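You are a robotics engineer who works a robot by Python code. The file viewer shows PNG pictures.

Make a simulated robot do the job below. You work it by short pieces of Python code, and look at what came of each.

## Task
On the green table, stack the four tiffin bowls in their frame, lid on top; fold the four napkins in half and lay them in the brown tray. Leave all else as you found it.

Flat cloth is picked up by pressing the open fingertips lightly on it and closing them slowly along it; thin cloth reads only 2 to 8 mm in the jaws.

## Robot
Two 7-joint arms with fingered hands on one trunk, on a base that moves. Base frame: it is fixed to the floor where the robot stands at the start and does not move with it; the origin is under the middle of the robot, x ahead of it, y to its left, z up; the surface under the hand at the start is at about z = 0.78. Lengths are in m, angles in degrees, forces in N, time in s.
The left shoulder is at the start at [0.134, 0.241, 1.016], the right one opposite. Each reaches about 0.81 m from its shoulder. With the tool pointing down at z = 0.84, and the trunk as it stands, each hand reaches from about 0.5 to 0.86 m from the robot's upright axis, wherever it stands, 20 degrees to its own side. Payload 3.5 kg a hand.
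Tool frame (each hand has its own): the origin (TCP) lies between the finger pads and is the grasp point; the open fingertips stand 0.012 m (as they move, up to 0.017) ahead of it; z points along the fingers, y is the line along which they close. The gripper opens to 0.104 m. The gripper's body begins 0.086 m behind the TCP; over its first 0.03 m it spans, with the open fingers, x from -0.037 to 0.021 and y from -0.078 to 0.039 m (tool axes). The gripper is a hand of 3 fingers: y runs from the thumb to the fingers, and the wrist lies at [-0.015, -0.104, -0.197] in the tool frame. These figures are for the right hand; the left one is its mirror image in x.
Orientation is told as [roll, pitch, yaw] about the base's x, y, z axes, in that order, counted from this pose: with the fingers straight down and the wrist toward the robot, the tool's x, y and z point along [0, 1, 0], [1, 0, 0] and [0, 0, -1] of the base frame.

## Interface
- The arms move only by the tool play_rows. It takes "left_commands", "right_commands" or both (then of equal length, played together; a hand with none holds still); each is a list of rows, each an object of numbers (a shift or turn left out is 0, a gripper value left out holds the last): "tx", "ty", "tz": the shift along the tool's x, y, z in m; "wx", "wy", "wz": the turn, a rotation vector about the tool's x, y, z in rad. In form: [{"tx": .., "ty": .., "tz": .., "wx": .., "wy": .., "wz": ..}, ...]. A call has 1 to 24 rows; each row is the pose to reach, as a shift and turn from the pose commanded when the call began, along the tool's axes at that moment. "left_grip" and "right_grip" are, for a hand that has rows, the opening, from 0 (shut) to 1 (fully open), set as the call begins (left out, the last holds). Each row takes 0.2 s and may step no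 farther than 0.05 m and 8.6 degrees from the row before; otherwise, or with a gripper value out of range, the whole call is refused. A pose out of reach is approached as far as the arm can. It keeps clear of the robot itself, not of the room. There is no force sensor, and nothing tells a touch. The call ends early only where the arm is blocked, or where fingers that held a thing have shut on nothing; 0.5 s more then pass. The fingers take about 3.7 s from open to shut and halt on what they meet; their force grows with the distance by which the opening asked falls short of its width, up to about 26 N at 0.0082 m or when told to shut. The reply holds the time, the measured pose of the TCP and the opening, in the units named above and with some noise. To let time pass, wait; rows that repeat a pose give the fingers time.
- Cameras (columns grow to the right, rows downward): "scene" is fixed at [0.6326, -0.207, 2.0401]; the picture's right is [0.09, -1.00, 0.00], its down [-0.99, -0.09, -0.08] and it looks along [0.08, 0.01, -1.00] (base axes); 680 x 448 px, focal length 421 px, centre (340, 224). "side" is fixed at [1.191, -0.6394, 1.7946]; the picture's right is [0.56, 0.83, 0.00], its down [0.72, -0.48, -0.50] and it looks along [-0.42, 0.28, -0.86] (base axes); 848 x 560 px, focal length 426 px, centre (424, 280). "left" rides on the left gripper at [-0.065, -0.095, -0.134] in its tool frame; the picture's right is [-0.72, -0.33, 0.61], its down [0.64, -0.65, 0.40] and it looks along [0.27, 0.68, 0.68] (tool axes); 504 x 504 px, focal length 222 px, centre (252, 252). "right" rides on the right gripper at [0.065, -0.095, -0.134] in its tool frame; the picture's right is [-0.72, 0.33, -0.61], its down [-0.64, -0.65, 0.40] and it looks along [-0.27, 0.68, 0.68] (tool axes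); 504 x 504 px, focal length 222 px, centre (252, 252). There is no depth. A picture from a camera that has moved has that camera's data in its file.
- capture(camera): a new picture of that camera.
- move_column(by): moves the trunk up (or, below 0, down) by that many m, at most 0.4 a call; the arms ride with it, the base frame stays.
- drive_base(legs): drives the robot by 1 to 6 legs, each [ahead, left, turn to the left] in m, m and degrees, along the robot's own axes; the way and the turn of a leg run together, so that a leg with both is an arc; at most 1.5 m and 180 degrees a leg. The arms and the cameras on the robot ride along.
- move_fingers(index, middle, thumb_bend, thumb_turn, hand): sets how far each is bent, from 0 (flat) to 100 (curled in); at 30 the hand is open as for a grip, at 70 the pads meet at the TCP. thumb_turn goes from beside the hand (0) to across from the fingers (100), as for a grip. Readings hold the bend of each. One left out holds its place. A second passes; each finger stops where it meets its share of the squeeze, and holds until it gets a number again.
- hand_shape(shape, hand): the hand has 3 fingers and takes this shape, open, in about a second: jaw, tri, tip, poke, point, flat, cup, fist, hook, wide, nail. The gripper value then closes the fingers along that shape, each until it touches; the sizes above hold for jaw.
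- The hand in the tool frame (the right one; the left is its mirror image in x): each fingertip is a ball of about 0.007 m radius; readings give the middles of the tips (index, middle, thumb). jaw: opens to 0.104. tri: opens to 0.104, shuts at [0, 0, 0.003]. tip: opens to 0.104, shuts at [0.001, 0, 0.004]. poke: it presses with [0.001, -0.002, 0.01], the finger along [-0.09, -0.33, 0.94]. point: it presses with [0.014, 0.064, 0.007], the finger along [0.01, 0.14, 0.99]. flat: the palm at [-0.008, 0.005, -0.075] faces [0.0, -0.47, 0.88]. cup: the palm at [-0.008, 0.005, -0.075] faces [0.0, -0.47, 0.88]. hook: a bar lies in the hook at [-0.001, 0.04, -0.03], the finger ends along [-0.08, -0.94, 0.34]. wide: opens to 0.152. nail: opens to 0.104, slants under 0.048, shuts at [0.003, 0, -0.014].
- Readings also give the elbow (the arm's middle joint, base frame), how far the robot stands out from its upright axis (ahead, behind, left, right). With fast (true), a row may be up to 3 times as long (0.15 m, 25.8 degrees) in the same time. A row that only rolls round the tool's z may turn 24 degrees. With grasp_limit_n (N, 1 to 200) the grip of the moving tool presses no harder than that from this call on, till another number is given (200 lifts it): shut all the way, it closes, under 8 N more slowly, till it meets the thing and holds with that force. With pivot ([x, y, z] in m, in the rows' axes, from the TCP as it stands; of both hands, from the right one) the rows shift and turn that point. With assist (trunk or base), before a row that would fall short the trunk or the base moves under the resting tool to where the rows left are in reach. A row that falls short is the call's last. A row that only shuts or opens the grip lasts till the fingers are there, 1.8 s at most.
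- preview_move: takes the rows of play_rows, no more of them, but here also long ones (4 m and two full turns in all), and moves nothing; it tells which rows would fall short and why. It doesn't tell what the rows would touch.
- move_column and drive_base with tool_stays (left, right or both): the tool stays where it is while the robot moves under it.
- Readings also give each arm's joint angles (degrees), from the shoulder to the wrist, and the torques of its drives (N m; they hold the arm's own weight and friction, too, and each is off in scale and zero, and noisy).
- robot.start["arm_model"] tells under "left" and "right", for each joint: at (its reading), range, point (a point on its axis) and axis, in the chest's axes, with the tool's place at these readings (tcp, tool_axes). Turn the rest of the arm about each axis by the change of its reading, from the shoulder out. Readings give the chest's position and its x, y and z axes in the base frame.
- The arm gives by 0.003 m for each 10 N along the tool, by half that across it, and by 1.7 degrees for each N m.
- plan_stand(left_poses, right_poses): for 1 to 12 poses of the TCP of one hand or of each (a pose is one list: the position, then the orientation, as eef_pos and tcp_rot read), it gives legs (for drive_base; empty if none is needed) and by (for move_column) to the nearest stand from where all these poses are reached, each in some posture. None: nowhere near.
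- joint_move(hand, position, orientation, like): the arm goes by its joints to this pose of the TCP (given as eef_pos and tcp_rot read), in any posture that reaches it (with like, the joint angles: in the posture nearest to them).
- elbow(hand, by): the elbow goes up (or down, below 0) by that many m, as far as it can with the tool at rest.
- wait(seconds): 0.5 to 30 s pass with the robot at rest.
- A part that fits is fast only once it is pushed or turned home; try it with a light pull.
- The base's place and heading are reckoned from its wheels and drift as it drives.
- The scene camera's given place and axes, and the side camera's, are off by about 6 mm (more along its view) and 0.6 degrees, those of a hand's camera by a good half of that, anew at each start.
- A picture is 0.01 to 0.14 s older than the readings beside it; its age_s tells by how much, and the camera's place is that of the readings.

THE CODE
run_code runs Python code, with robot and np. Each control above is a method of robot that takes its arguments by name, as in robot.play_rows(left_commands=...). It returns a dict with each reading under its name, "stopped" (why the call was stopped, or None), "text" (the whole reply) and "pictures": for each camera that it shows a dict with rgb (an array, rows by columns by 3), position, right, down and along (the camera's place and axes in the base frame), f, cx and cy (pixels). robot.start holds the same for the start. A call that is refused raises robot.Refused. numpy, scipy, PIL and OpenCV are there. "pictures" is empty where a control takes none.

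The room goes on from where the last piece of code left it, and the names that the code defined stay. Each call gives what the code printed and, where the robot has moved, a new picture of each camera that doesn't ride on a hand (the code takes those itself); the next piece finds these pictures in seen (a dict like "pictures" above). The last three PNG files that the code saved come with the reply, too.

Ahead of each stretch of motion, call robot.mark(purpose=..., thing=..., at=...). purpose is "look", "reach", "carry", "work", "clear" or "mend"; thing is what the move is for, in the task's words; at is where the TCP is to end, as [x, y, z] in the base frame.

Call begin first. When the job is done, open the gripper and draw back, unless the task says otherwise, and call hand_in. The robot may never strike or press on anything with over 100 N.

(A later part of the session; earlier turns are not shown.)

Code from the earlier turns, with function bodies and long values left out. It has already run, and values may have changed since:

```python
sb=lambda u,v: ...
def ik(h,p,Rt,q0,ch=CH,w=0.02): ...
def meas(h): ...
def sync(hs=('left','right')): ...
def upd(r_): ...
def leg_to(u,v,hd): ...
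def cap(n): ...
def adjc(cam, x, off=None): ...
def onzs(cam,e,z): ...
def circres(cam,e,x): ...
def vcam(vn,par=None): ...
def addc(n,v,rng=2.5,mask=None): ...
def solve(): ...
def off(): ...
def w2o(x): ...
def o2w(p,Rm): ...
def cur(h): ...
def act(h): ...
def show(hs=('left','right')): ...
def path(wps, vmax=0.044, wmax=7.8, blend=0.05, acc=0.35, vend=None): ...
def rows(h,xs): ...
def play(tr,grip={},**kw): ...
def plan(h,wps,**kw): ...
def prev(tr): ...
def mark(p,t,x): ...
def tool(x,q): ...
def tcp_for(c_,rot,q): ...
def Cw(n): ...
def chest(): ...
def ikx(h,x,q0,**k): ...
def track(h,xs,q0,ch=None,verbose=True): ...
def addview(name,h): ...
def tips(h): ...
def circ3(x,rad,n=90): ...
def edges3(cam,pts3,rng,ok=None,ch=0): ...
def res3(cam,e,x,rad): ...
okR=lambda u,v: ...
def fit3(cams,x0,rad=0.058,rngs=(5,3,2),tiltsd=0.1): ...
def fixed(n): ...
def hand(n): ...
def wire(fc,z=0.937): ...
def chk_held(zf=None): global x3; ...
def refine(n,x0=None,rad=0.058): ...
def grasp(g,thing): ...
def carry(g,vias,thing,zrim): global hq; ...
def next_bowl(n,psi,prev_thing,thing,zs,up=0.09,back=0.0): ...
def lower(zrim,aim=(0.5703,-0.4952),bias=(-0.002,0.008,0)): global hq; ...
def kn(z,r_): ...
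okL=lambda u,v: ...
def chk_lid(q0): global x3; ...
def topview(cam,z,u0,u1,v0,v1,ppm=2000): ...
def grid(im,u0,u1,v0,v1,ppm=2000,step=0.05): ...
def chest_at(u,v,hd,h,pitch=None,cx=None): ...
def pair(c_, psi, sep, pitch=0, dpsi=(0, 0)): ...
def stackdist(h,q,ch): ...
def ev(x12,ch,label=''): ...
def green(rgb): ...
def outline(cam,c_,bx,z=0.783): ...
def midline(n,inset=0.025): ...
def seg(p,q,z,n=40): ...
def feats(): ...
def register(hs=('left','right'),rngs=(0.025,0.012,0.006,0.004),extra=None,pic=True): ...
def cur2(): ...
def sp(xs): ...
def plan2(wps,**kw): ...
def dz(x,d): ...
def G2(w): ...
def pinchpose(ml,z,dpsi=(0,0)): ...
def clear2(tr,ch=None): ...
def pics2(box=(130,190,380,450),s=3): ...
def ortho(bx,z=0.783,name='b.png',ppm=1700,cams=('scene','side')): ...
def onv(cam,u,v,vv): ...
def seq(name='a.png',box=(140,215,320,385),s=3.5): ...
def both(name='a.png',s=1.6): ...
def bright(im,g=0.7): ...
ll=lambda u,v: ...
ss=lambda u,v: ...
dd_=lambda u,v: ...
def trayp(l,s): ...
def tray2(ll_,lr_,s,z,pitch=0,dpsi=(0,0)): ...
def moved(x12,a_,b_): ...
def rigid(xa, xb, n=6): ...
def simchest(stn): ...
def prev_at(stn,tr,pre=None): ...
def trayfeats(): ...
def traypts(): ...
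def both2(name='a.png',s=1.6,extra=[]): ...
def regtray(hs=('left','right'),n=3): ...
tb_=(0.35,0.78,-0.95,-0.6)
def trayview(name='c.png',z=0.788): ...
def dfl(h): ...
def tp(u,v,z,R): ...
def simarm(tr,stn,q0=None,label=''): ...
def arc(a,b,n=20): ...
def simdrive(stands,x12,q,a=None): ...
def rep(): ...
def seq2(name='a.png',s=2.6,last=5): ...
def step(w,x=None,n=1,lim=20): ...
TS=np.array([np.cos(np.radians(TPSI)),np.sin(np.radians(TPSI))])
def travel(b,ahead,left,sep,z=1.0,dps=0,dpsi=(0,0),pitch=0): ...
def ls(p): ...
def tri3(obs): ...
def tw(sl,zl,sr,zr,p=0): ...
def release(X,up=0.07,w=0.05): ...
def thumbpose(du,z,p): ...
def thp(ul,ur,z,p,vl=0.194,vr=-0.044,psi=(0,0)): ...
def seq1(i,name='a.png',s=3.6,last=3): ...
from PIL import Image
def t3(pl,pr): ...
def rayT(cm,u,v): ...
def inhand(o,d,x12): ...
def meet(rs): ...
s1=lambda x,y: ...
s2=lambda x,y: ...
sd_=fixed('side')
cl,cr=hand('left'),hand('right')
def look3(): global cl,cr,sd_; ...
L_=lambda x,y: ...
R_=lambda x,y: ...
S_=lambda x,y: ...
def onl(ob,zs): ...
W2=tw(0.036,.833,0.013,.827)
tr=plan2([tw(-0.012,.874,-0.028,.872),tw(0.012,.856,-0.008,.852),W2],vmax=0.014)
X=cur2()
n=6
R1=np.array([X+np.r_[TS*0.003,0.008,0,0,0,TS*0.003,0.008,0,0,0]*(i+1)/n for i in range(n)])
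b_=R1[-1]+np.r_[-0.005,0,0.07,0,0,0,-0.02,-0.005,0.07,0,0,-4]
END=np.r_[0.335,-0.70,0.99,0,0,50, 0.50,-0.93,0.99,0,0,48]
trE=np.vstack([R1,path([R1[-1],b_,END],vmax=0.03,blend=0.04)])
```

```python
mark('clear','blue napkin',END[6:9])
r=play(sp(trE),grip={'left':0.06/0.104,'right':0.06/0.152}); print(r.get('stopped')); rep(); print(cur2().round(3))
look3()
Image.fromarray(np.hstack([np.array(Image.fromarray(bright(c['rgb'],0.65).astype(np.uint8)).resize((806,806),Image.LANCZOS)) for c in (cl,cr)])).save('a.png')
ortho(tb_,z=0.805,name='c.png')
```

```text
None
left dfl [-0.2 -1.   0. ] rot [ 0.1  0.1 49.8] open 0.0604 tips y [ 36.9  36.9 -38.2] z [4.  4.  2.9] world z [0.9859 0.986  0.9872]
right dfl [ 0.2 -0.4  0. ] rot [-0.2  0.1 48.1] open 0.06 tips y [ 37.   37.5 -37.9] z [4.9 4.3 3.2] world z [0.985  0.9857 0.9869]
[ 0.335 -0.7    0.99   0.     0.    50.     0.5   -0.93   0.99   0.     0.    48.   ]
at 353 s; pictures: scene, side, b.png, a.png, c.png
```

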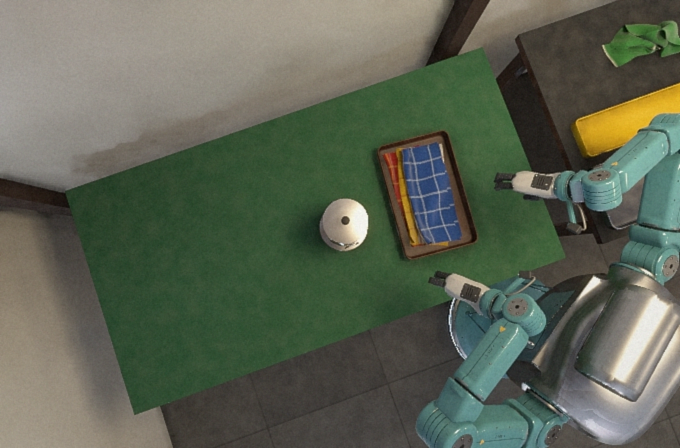

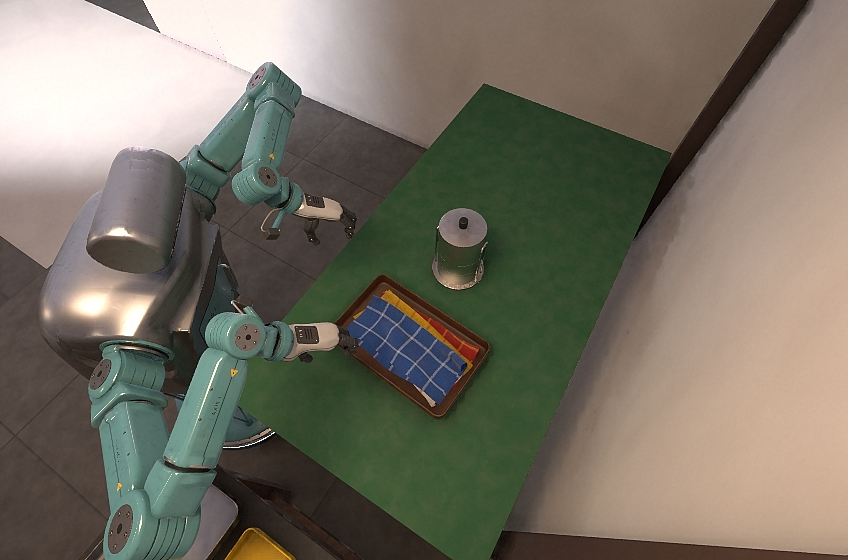

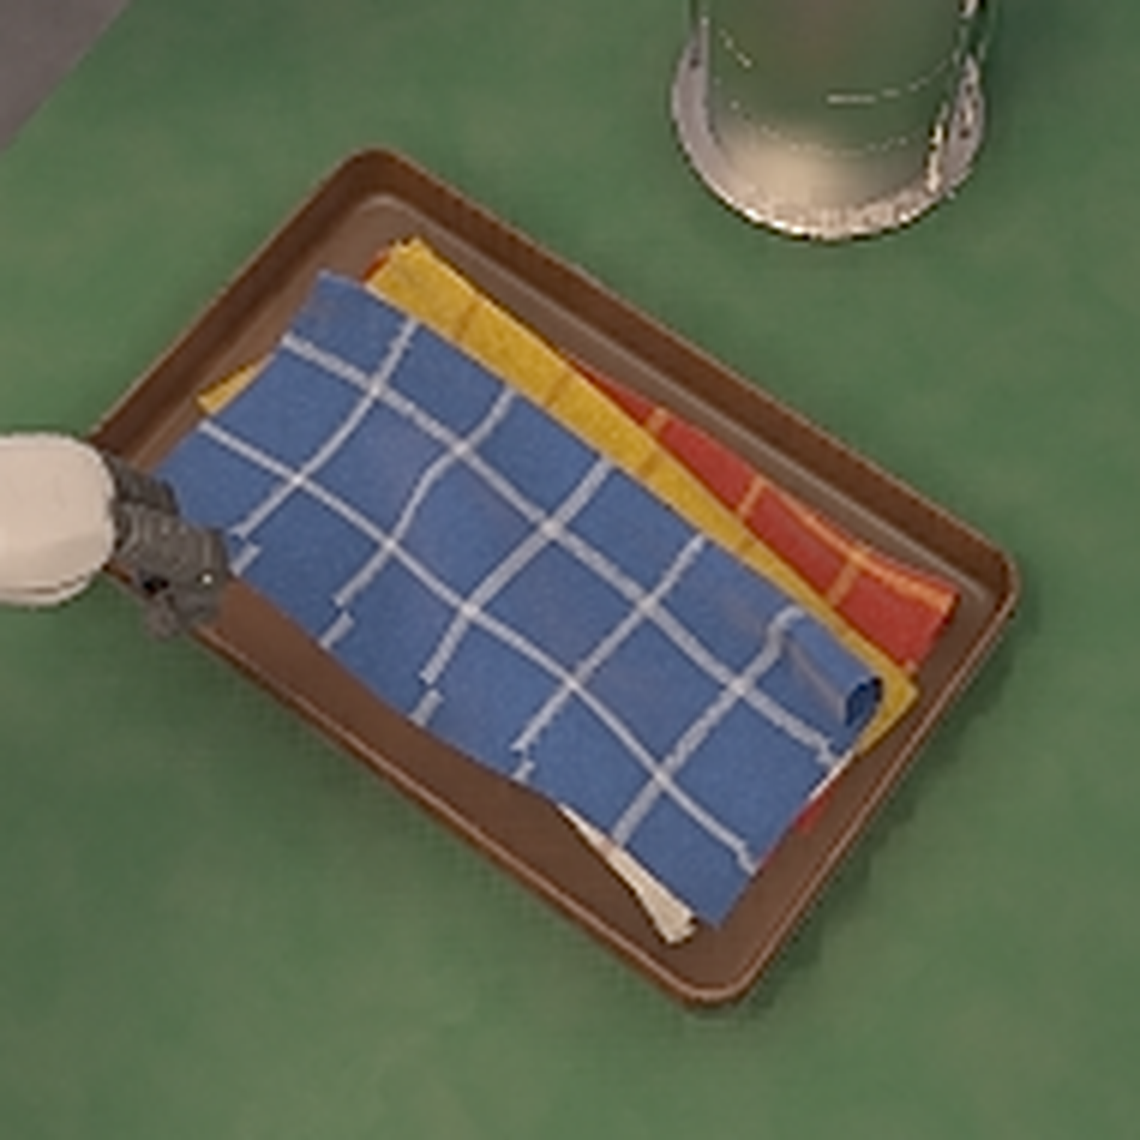

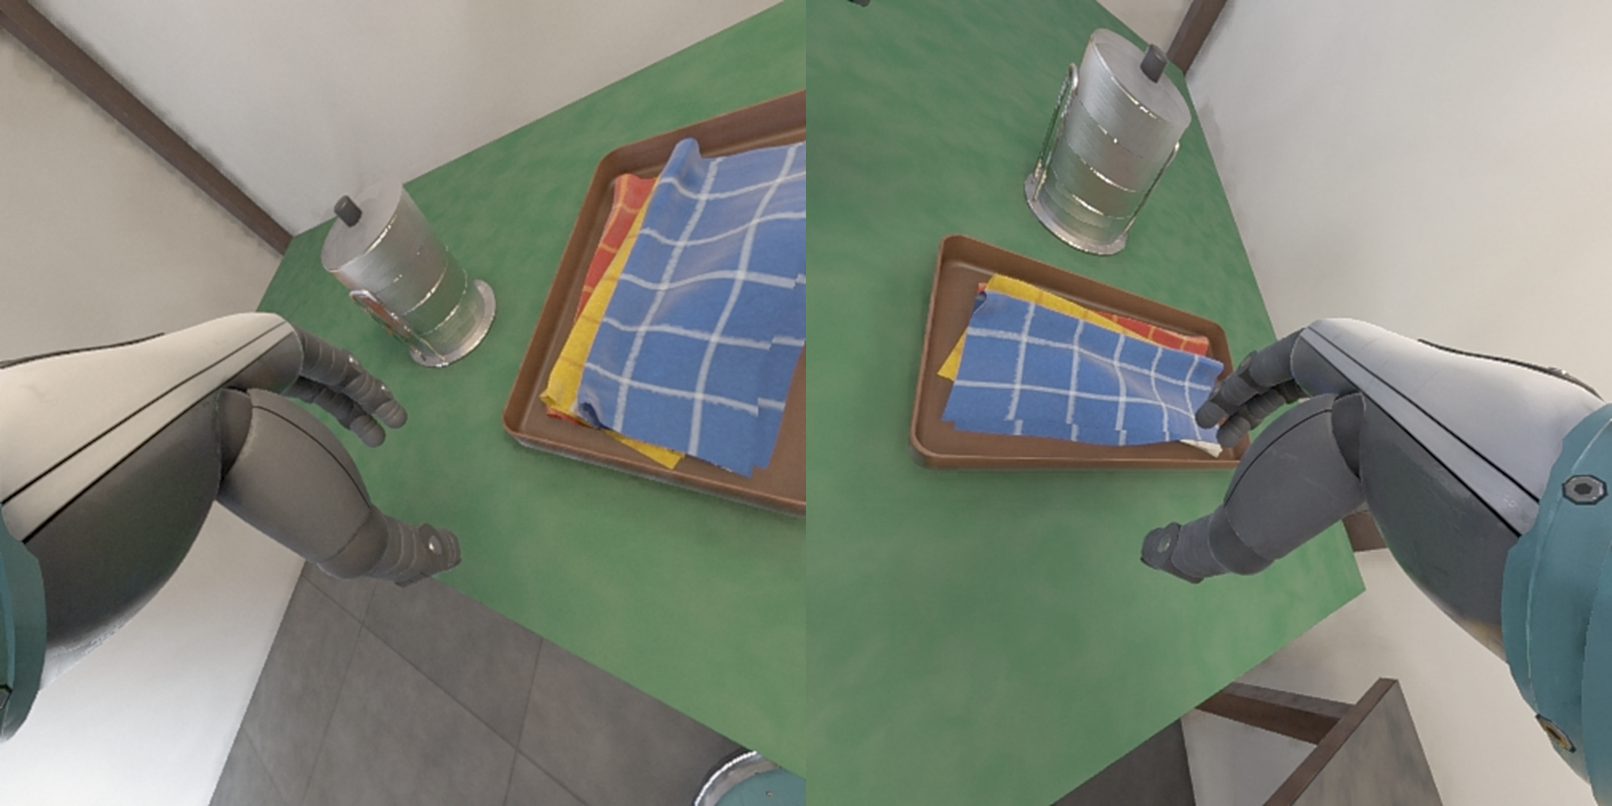

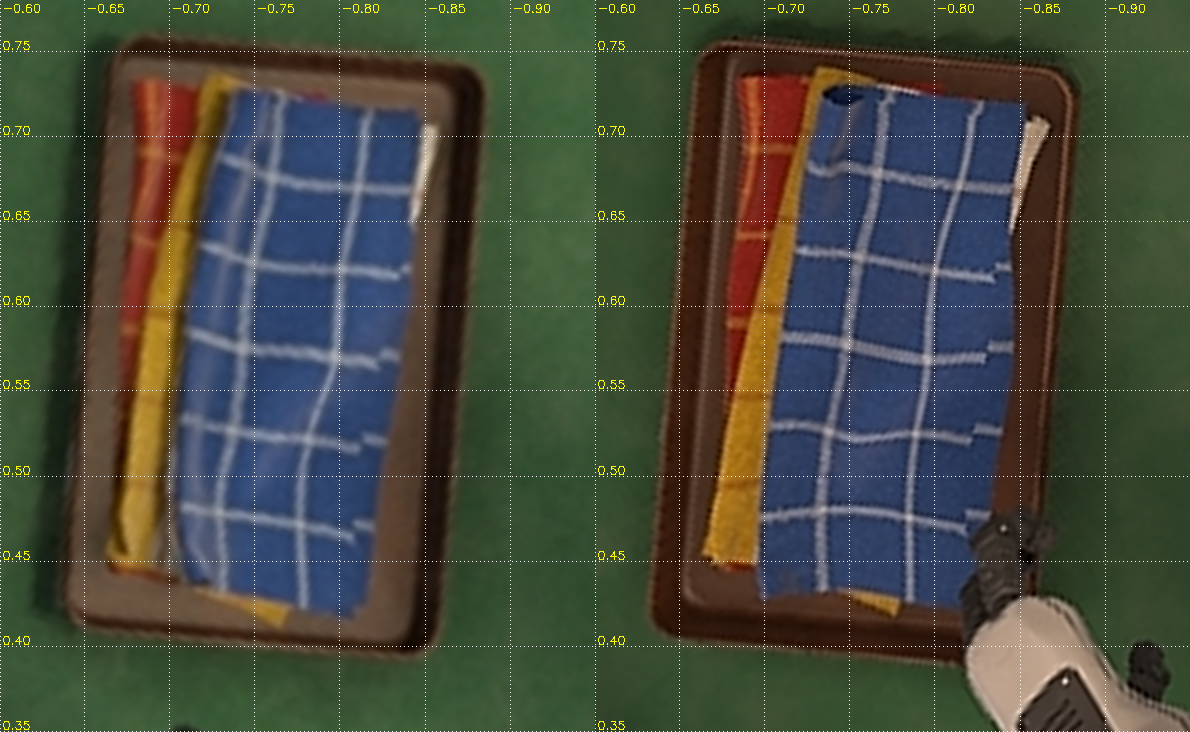

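```python
S_=lambda x,y:(sd_,320+x/6,250+y/6)
L_=lambda x,y:(cl,x/1.6,y/1.6)
R_=lambda x,y:(cr,(x-806)/1.6,y/1.6)
for nm,ob in dict(x1=[S_(378,388),L_(624,380),R_(1024,338)],x2=[S_(462,447),L_(644,328),R_(1077,346)],x3=[S_(550,527),L_(665,286),R_(1118,360)],x4=[S_(650,605),L_(683,243),R_(1155,367)],x5=[S_(738,688),L_(708,200)],loop=[S_(868,678),L_(688,139)],f3=[S_(605,463),L_(622,275)],f1=[S_(412,322),L_(592,366)],y3=[S_(470,610),L_(741,275),R_(1125,402)]).items():
    print(nm,np.round(tri3(ob)[0],3),np.abs(tri3(ob)[1]).max())
a0=robot.start['pictures']['scene']['rgb']; a1=cap('scene')['rgb']
Image.fromarray(np.vstack([np.array(Image.fromarray(x).resize((1190,784),Image.LANCZOS)) for x in (a0,a1)])).save('a.png')
b0=robot.start['pictures']['side']['rgb']; b1=cap('side')['rgb']
Image.fromarray(np.vstack([b0,b1])).save('b.png')
Image.fromarray(np.hstack([np.array(Image.fromarray(bright(c['rgb'],0.8).astype(np.uint8)).crop(b).resize((750,900),Image.LANCZOS)) for c,b in ((cl,(185,95,310,245)),(cr,(125,10,250,160)))])).save('c.png')
```

```text
x1 [-0.096  0.018  0.8  ] 1.5
x2 [-0.048  0.015  0.809] 2.0
x3 [0.001 0.011 0.802] 1.9
x4 [0.053 0.011 0.799] 3.1
x5 [0.102 0.002 0.794] 3.0
loop [0.146 0.025 0.829] 3.2
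f3 [0.005 0.044 0.814] 1.5
f1 [-0.097  0.042  0.823] 3.6
y3 [ 0.001 -0.041  0.811] 2.6
at 353 s; pictures: a.png, b.png, c.png
```

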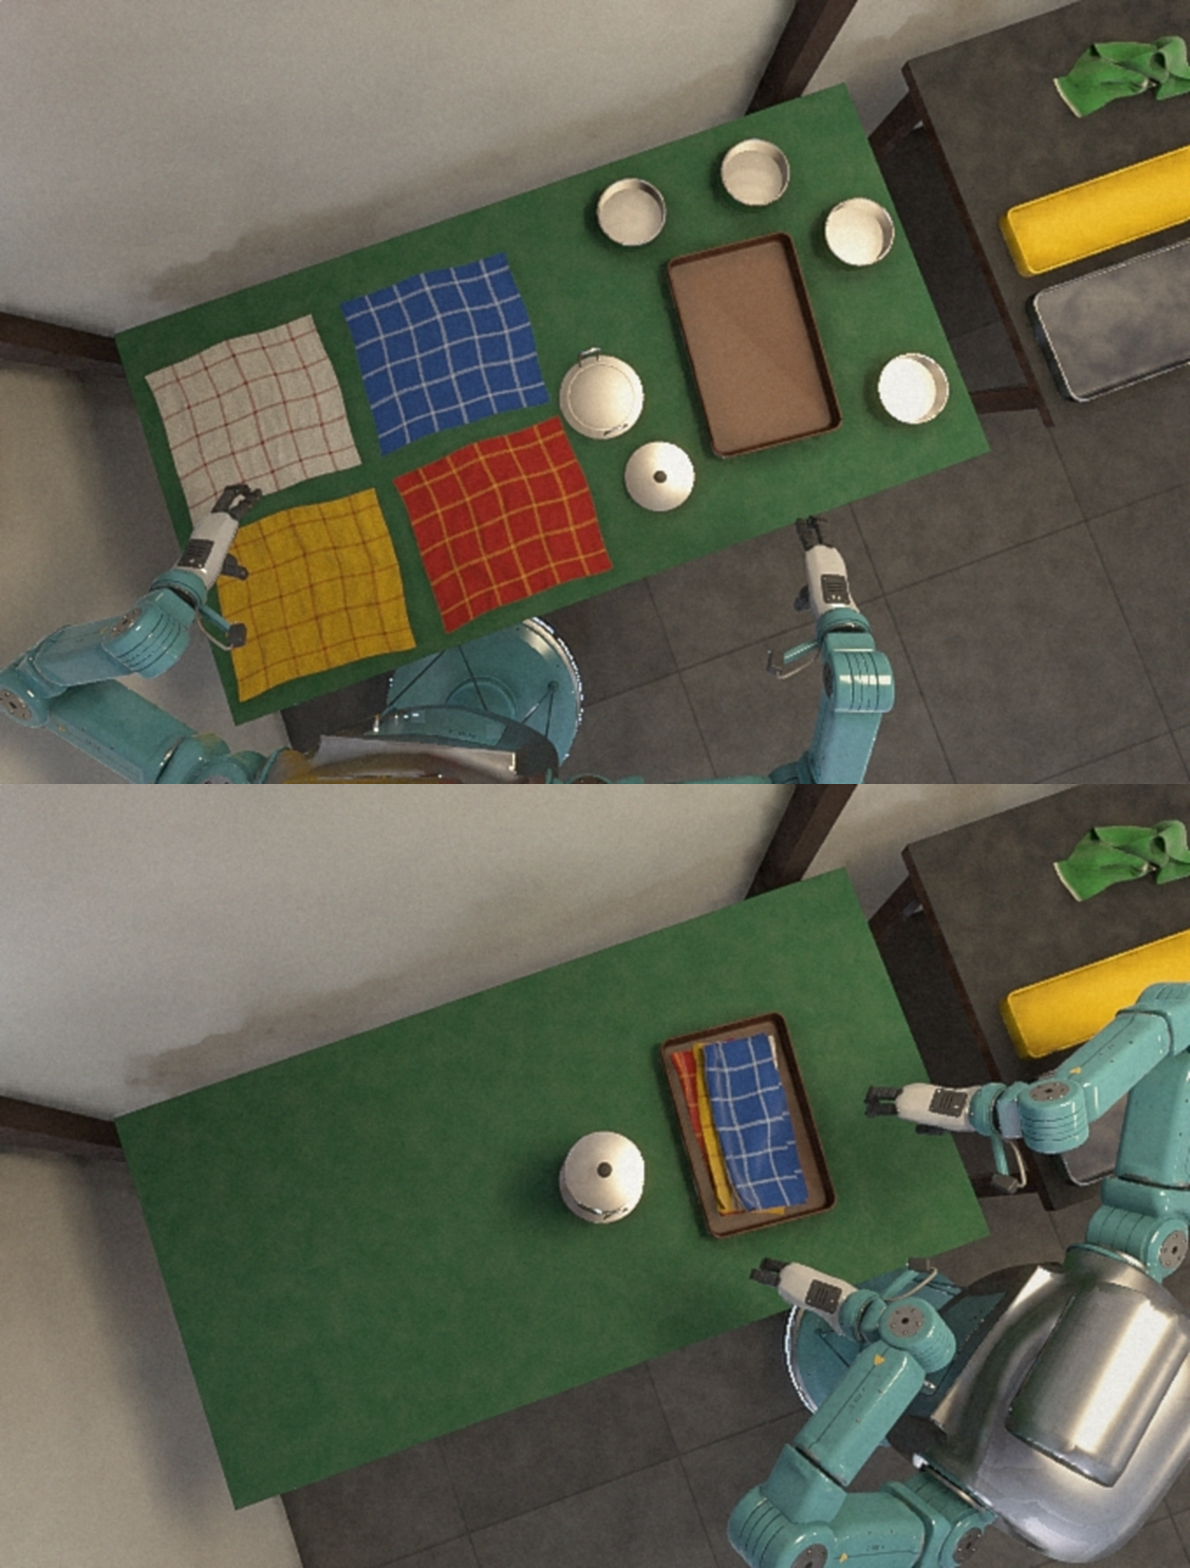

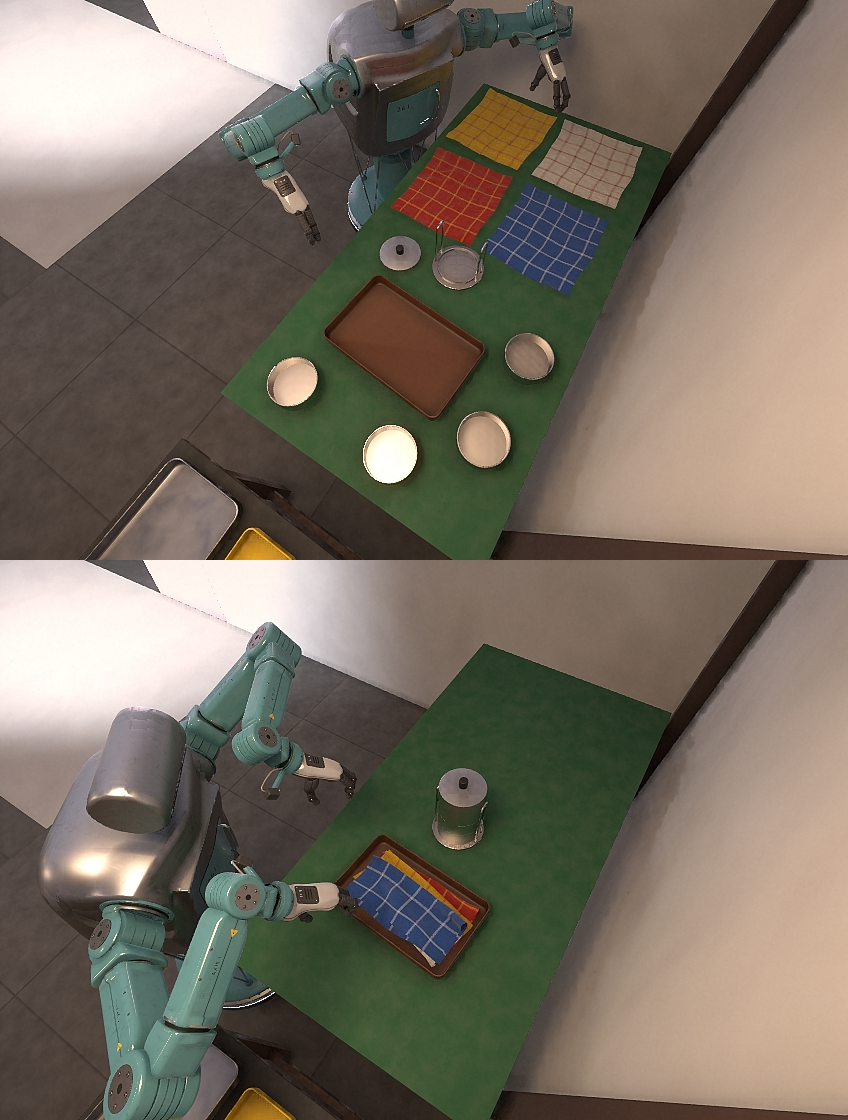

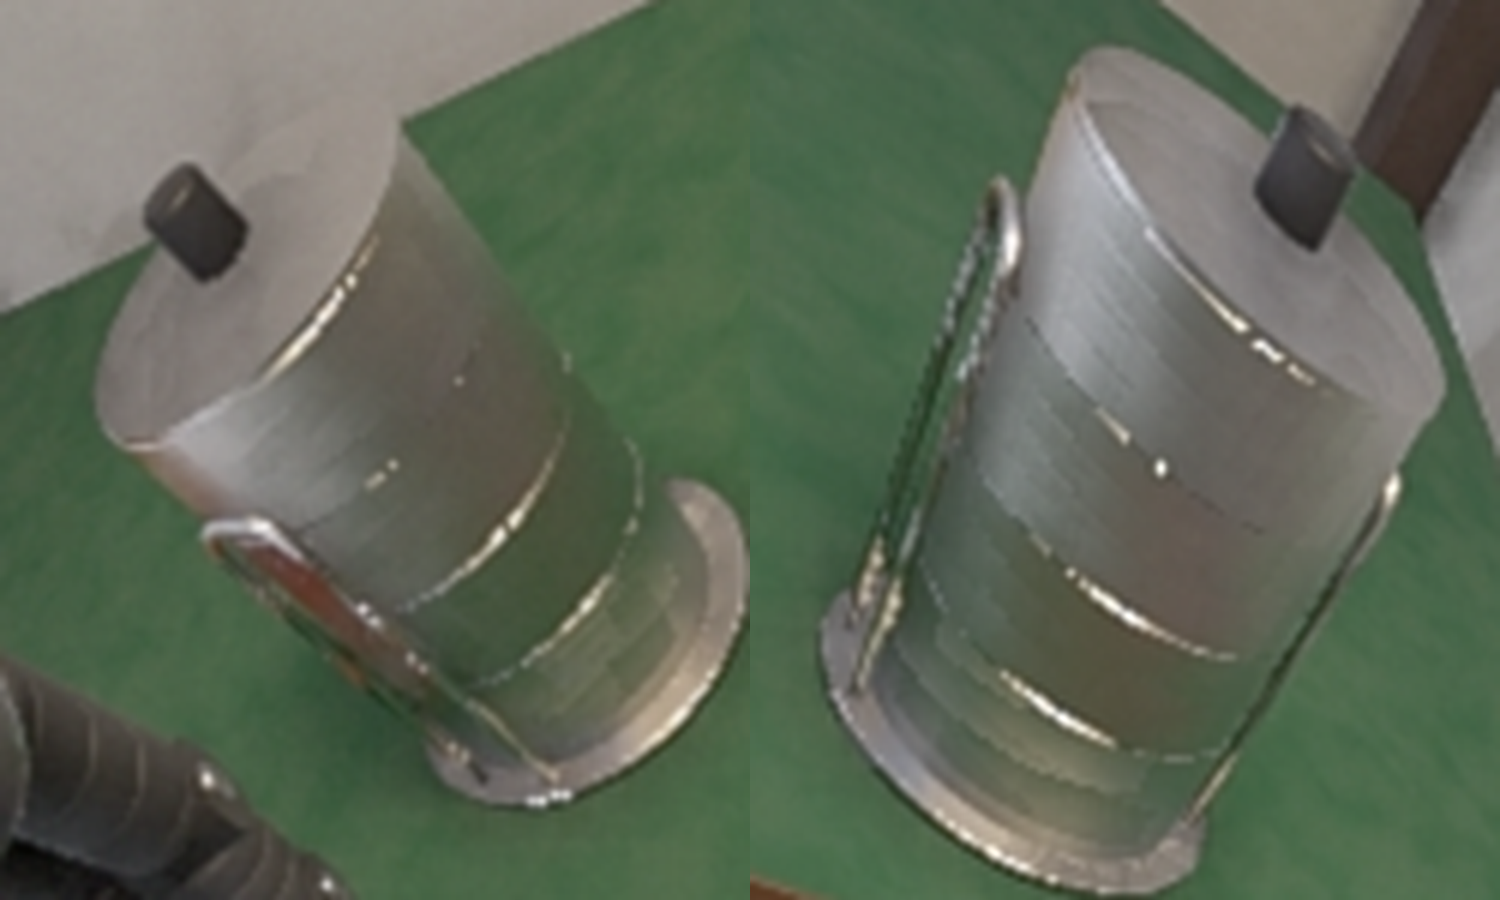

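Request:
hand_in()

```text
Handed in.
```

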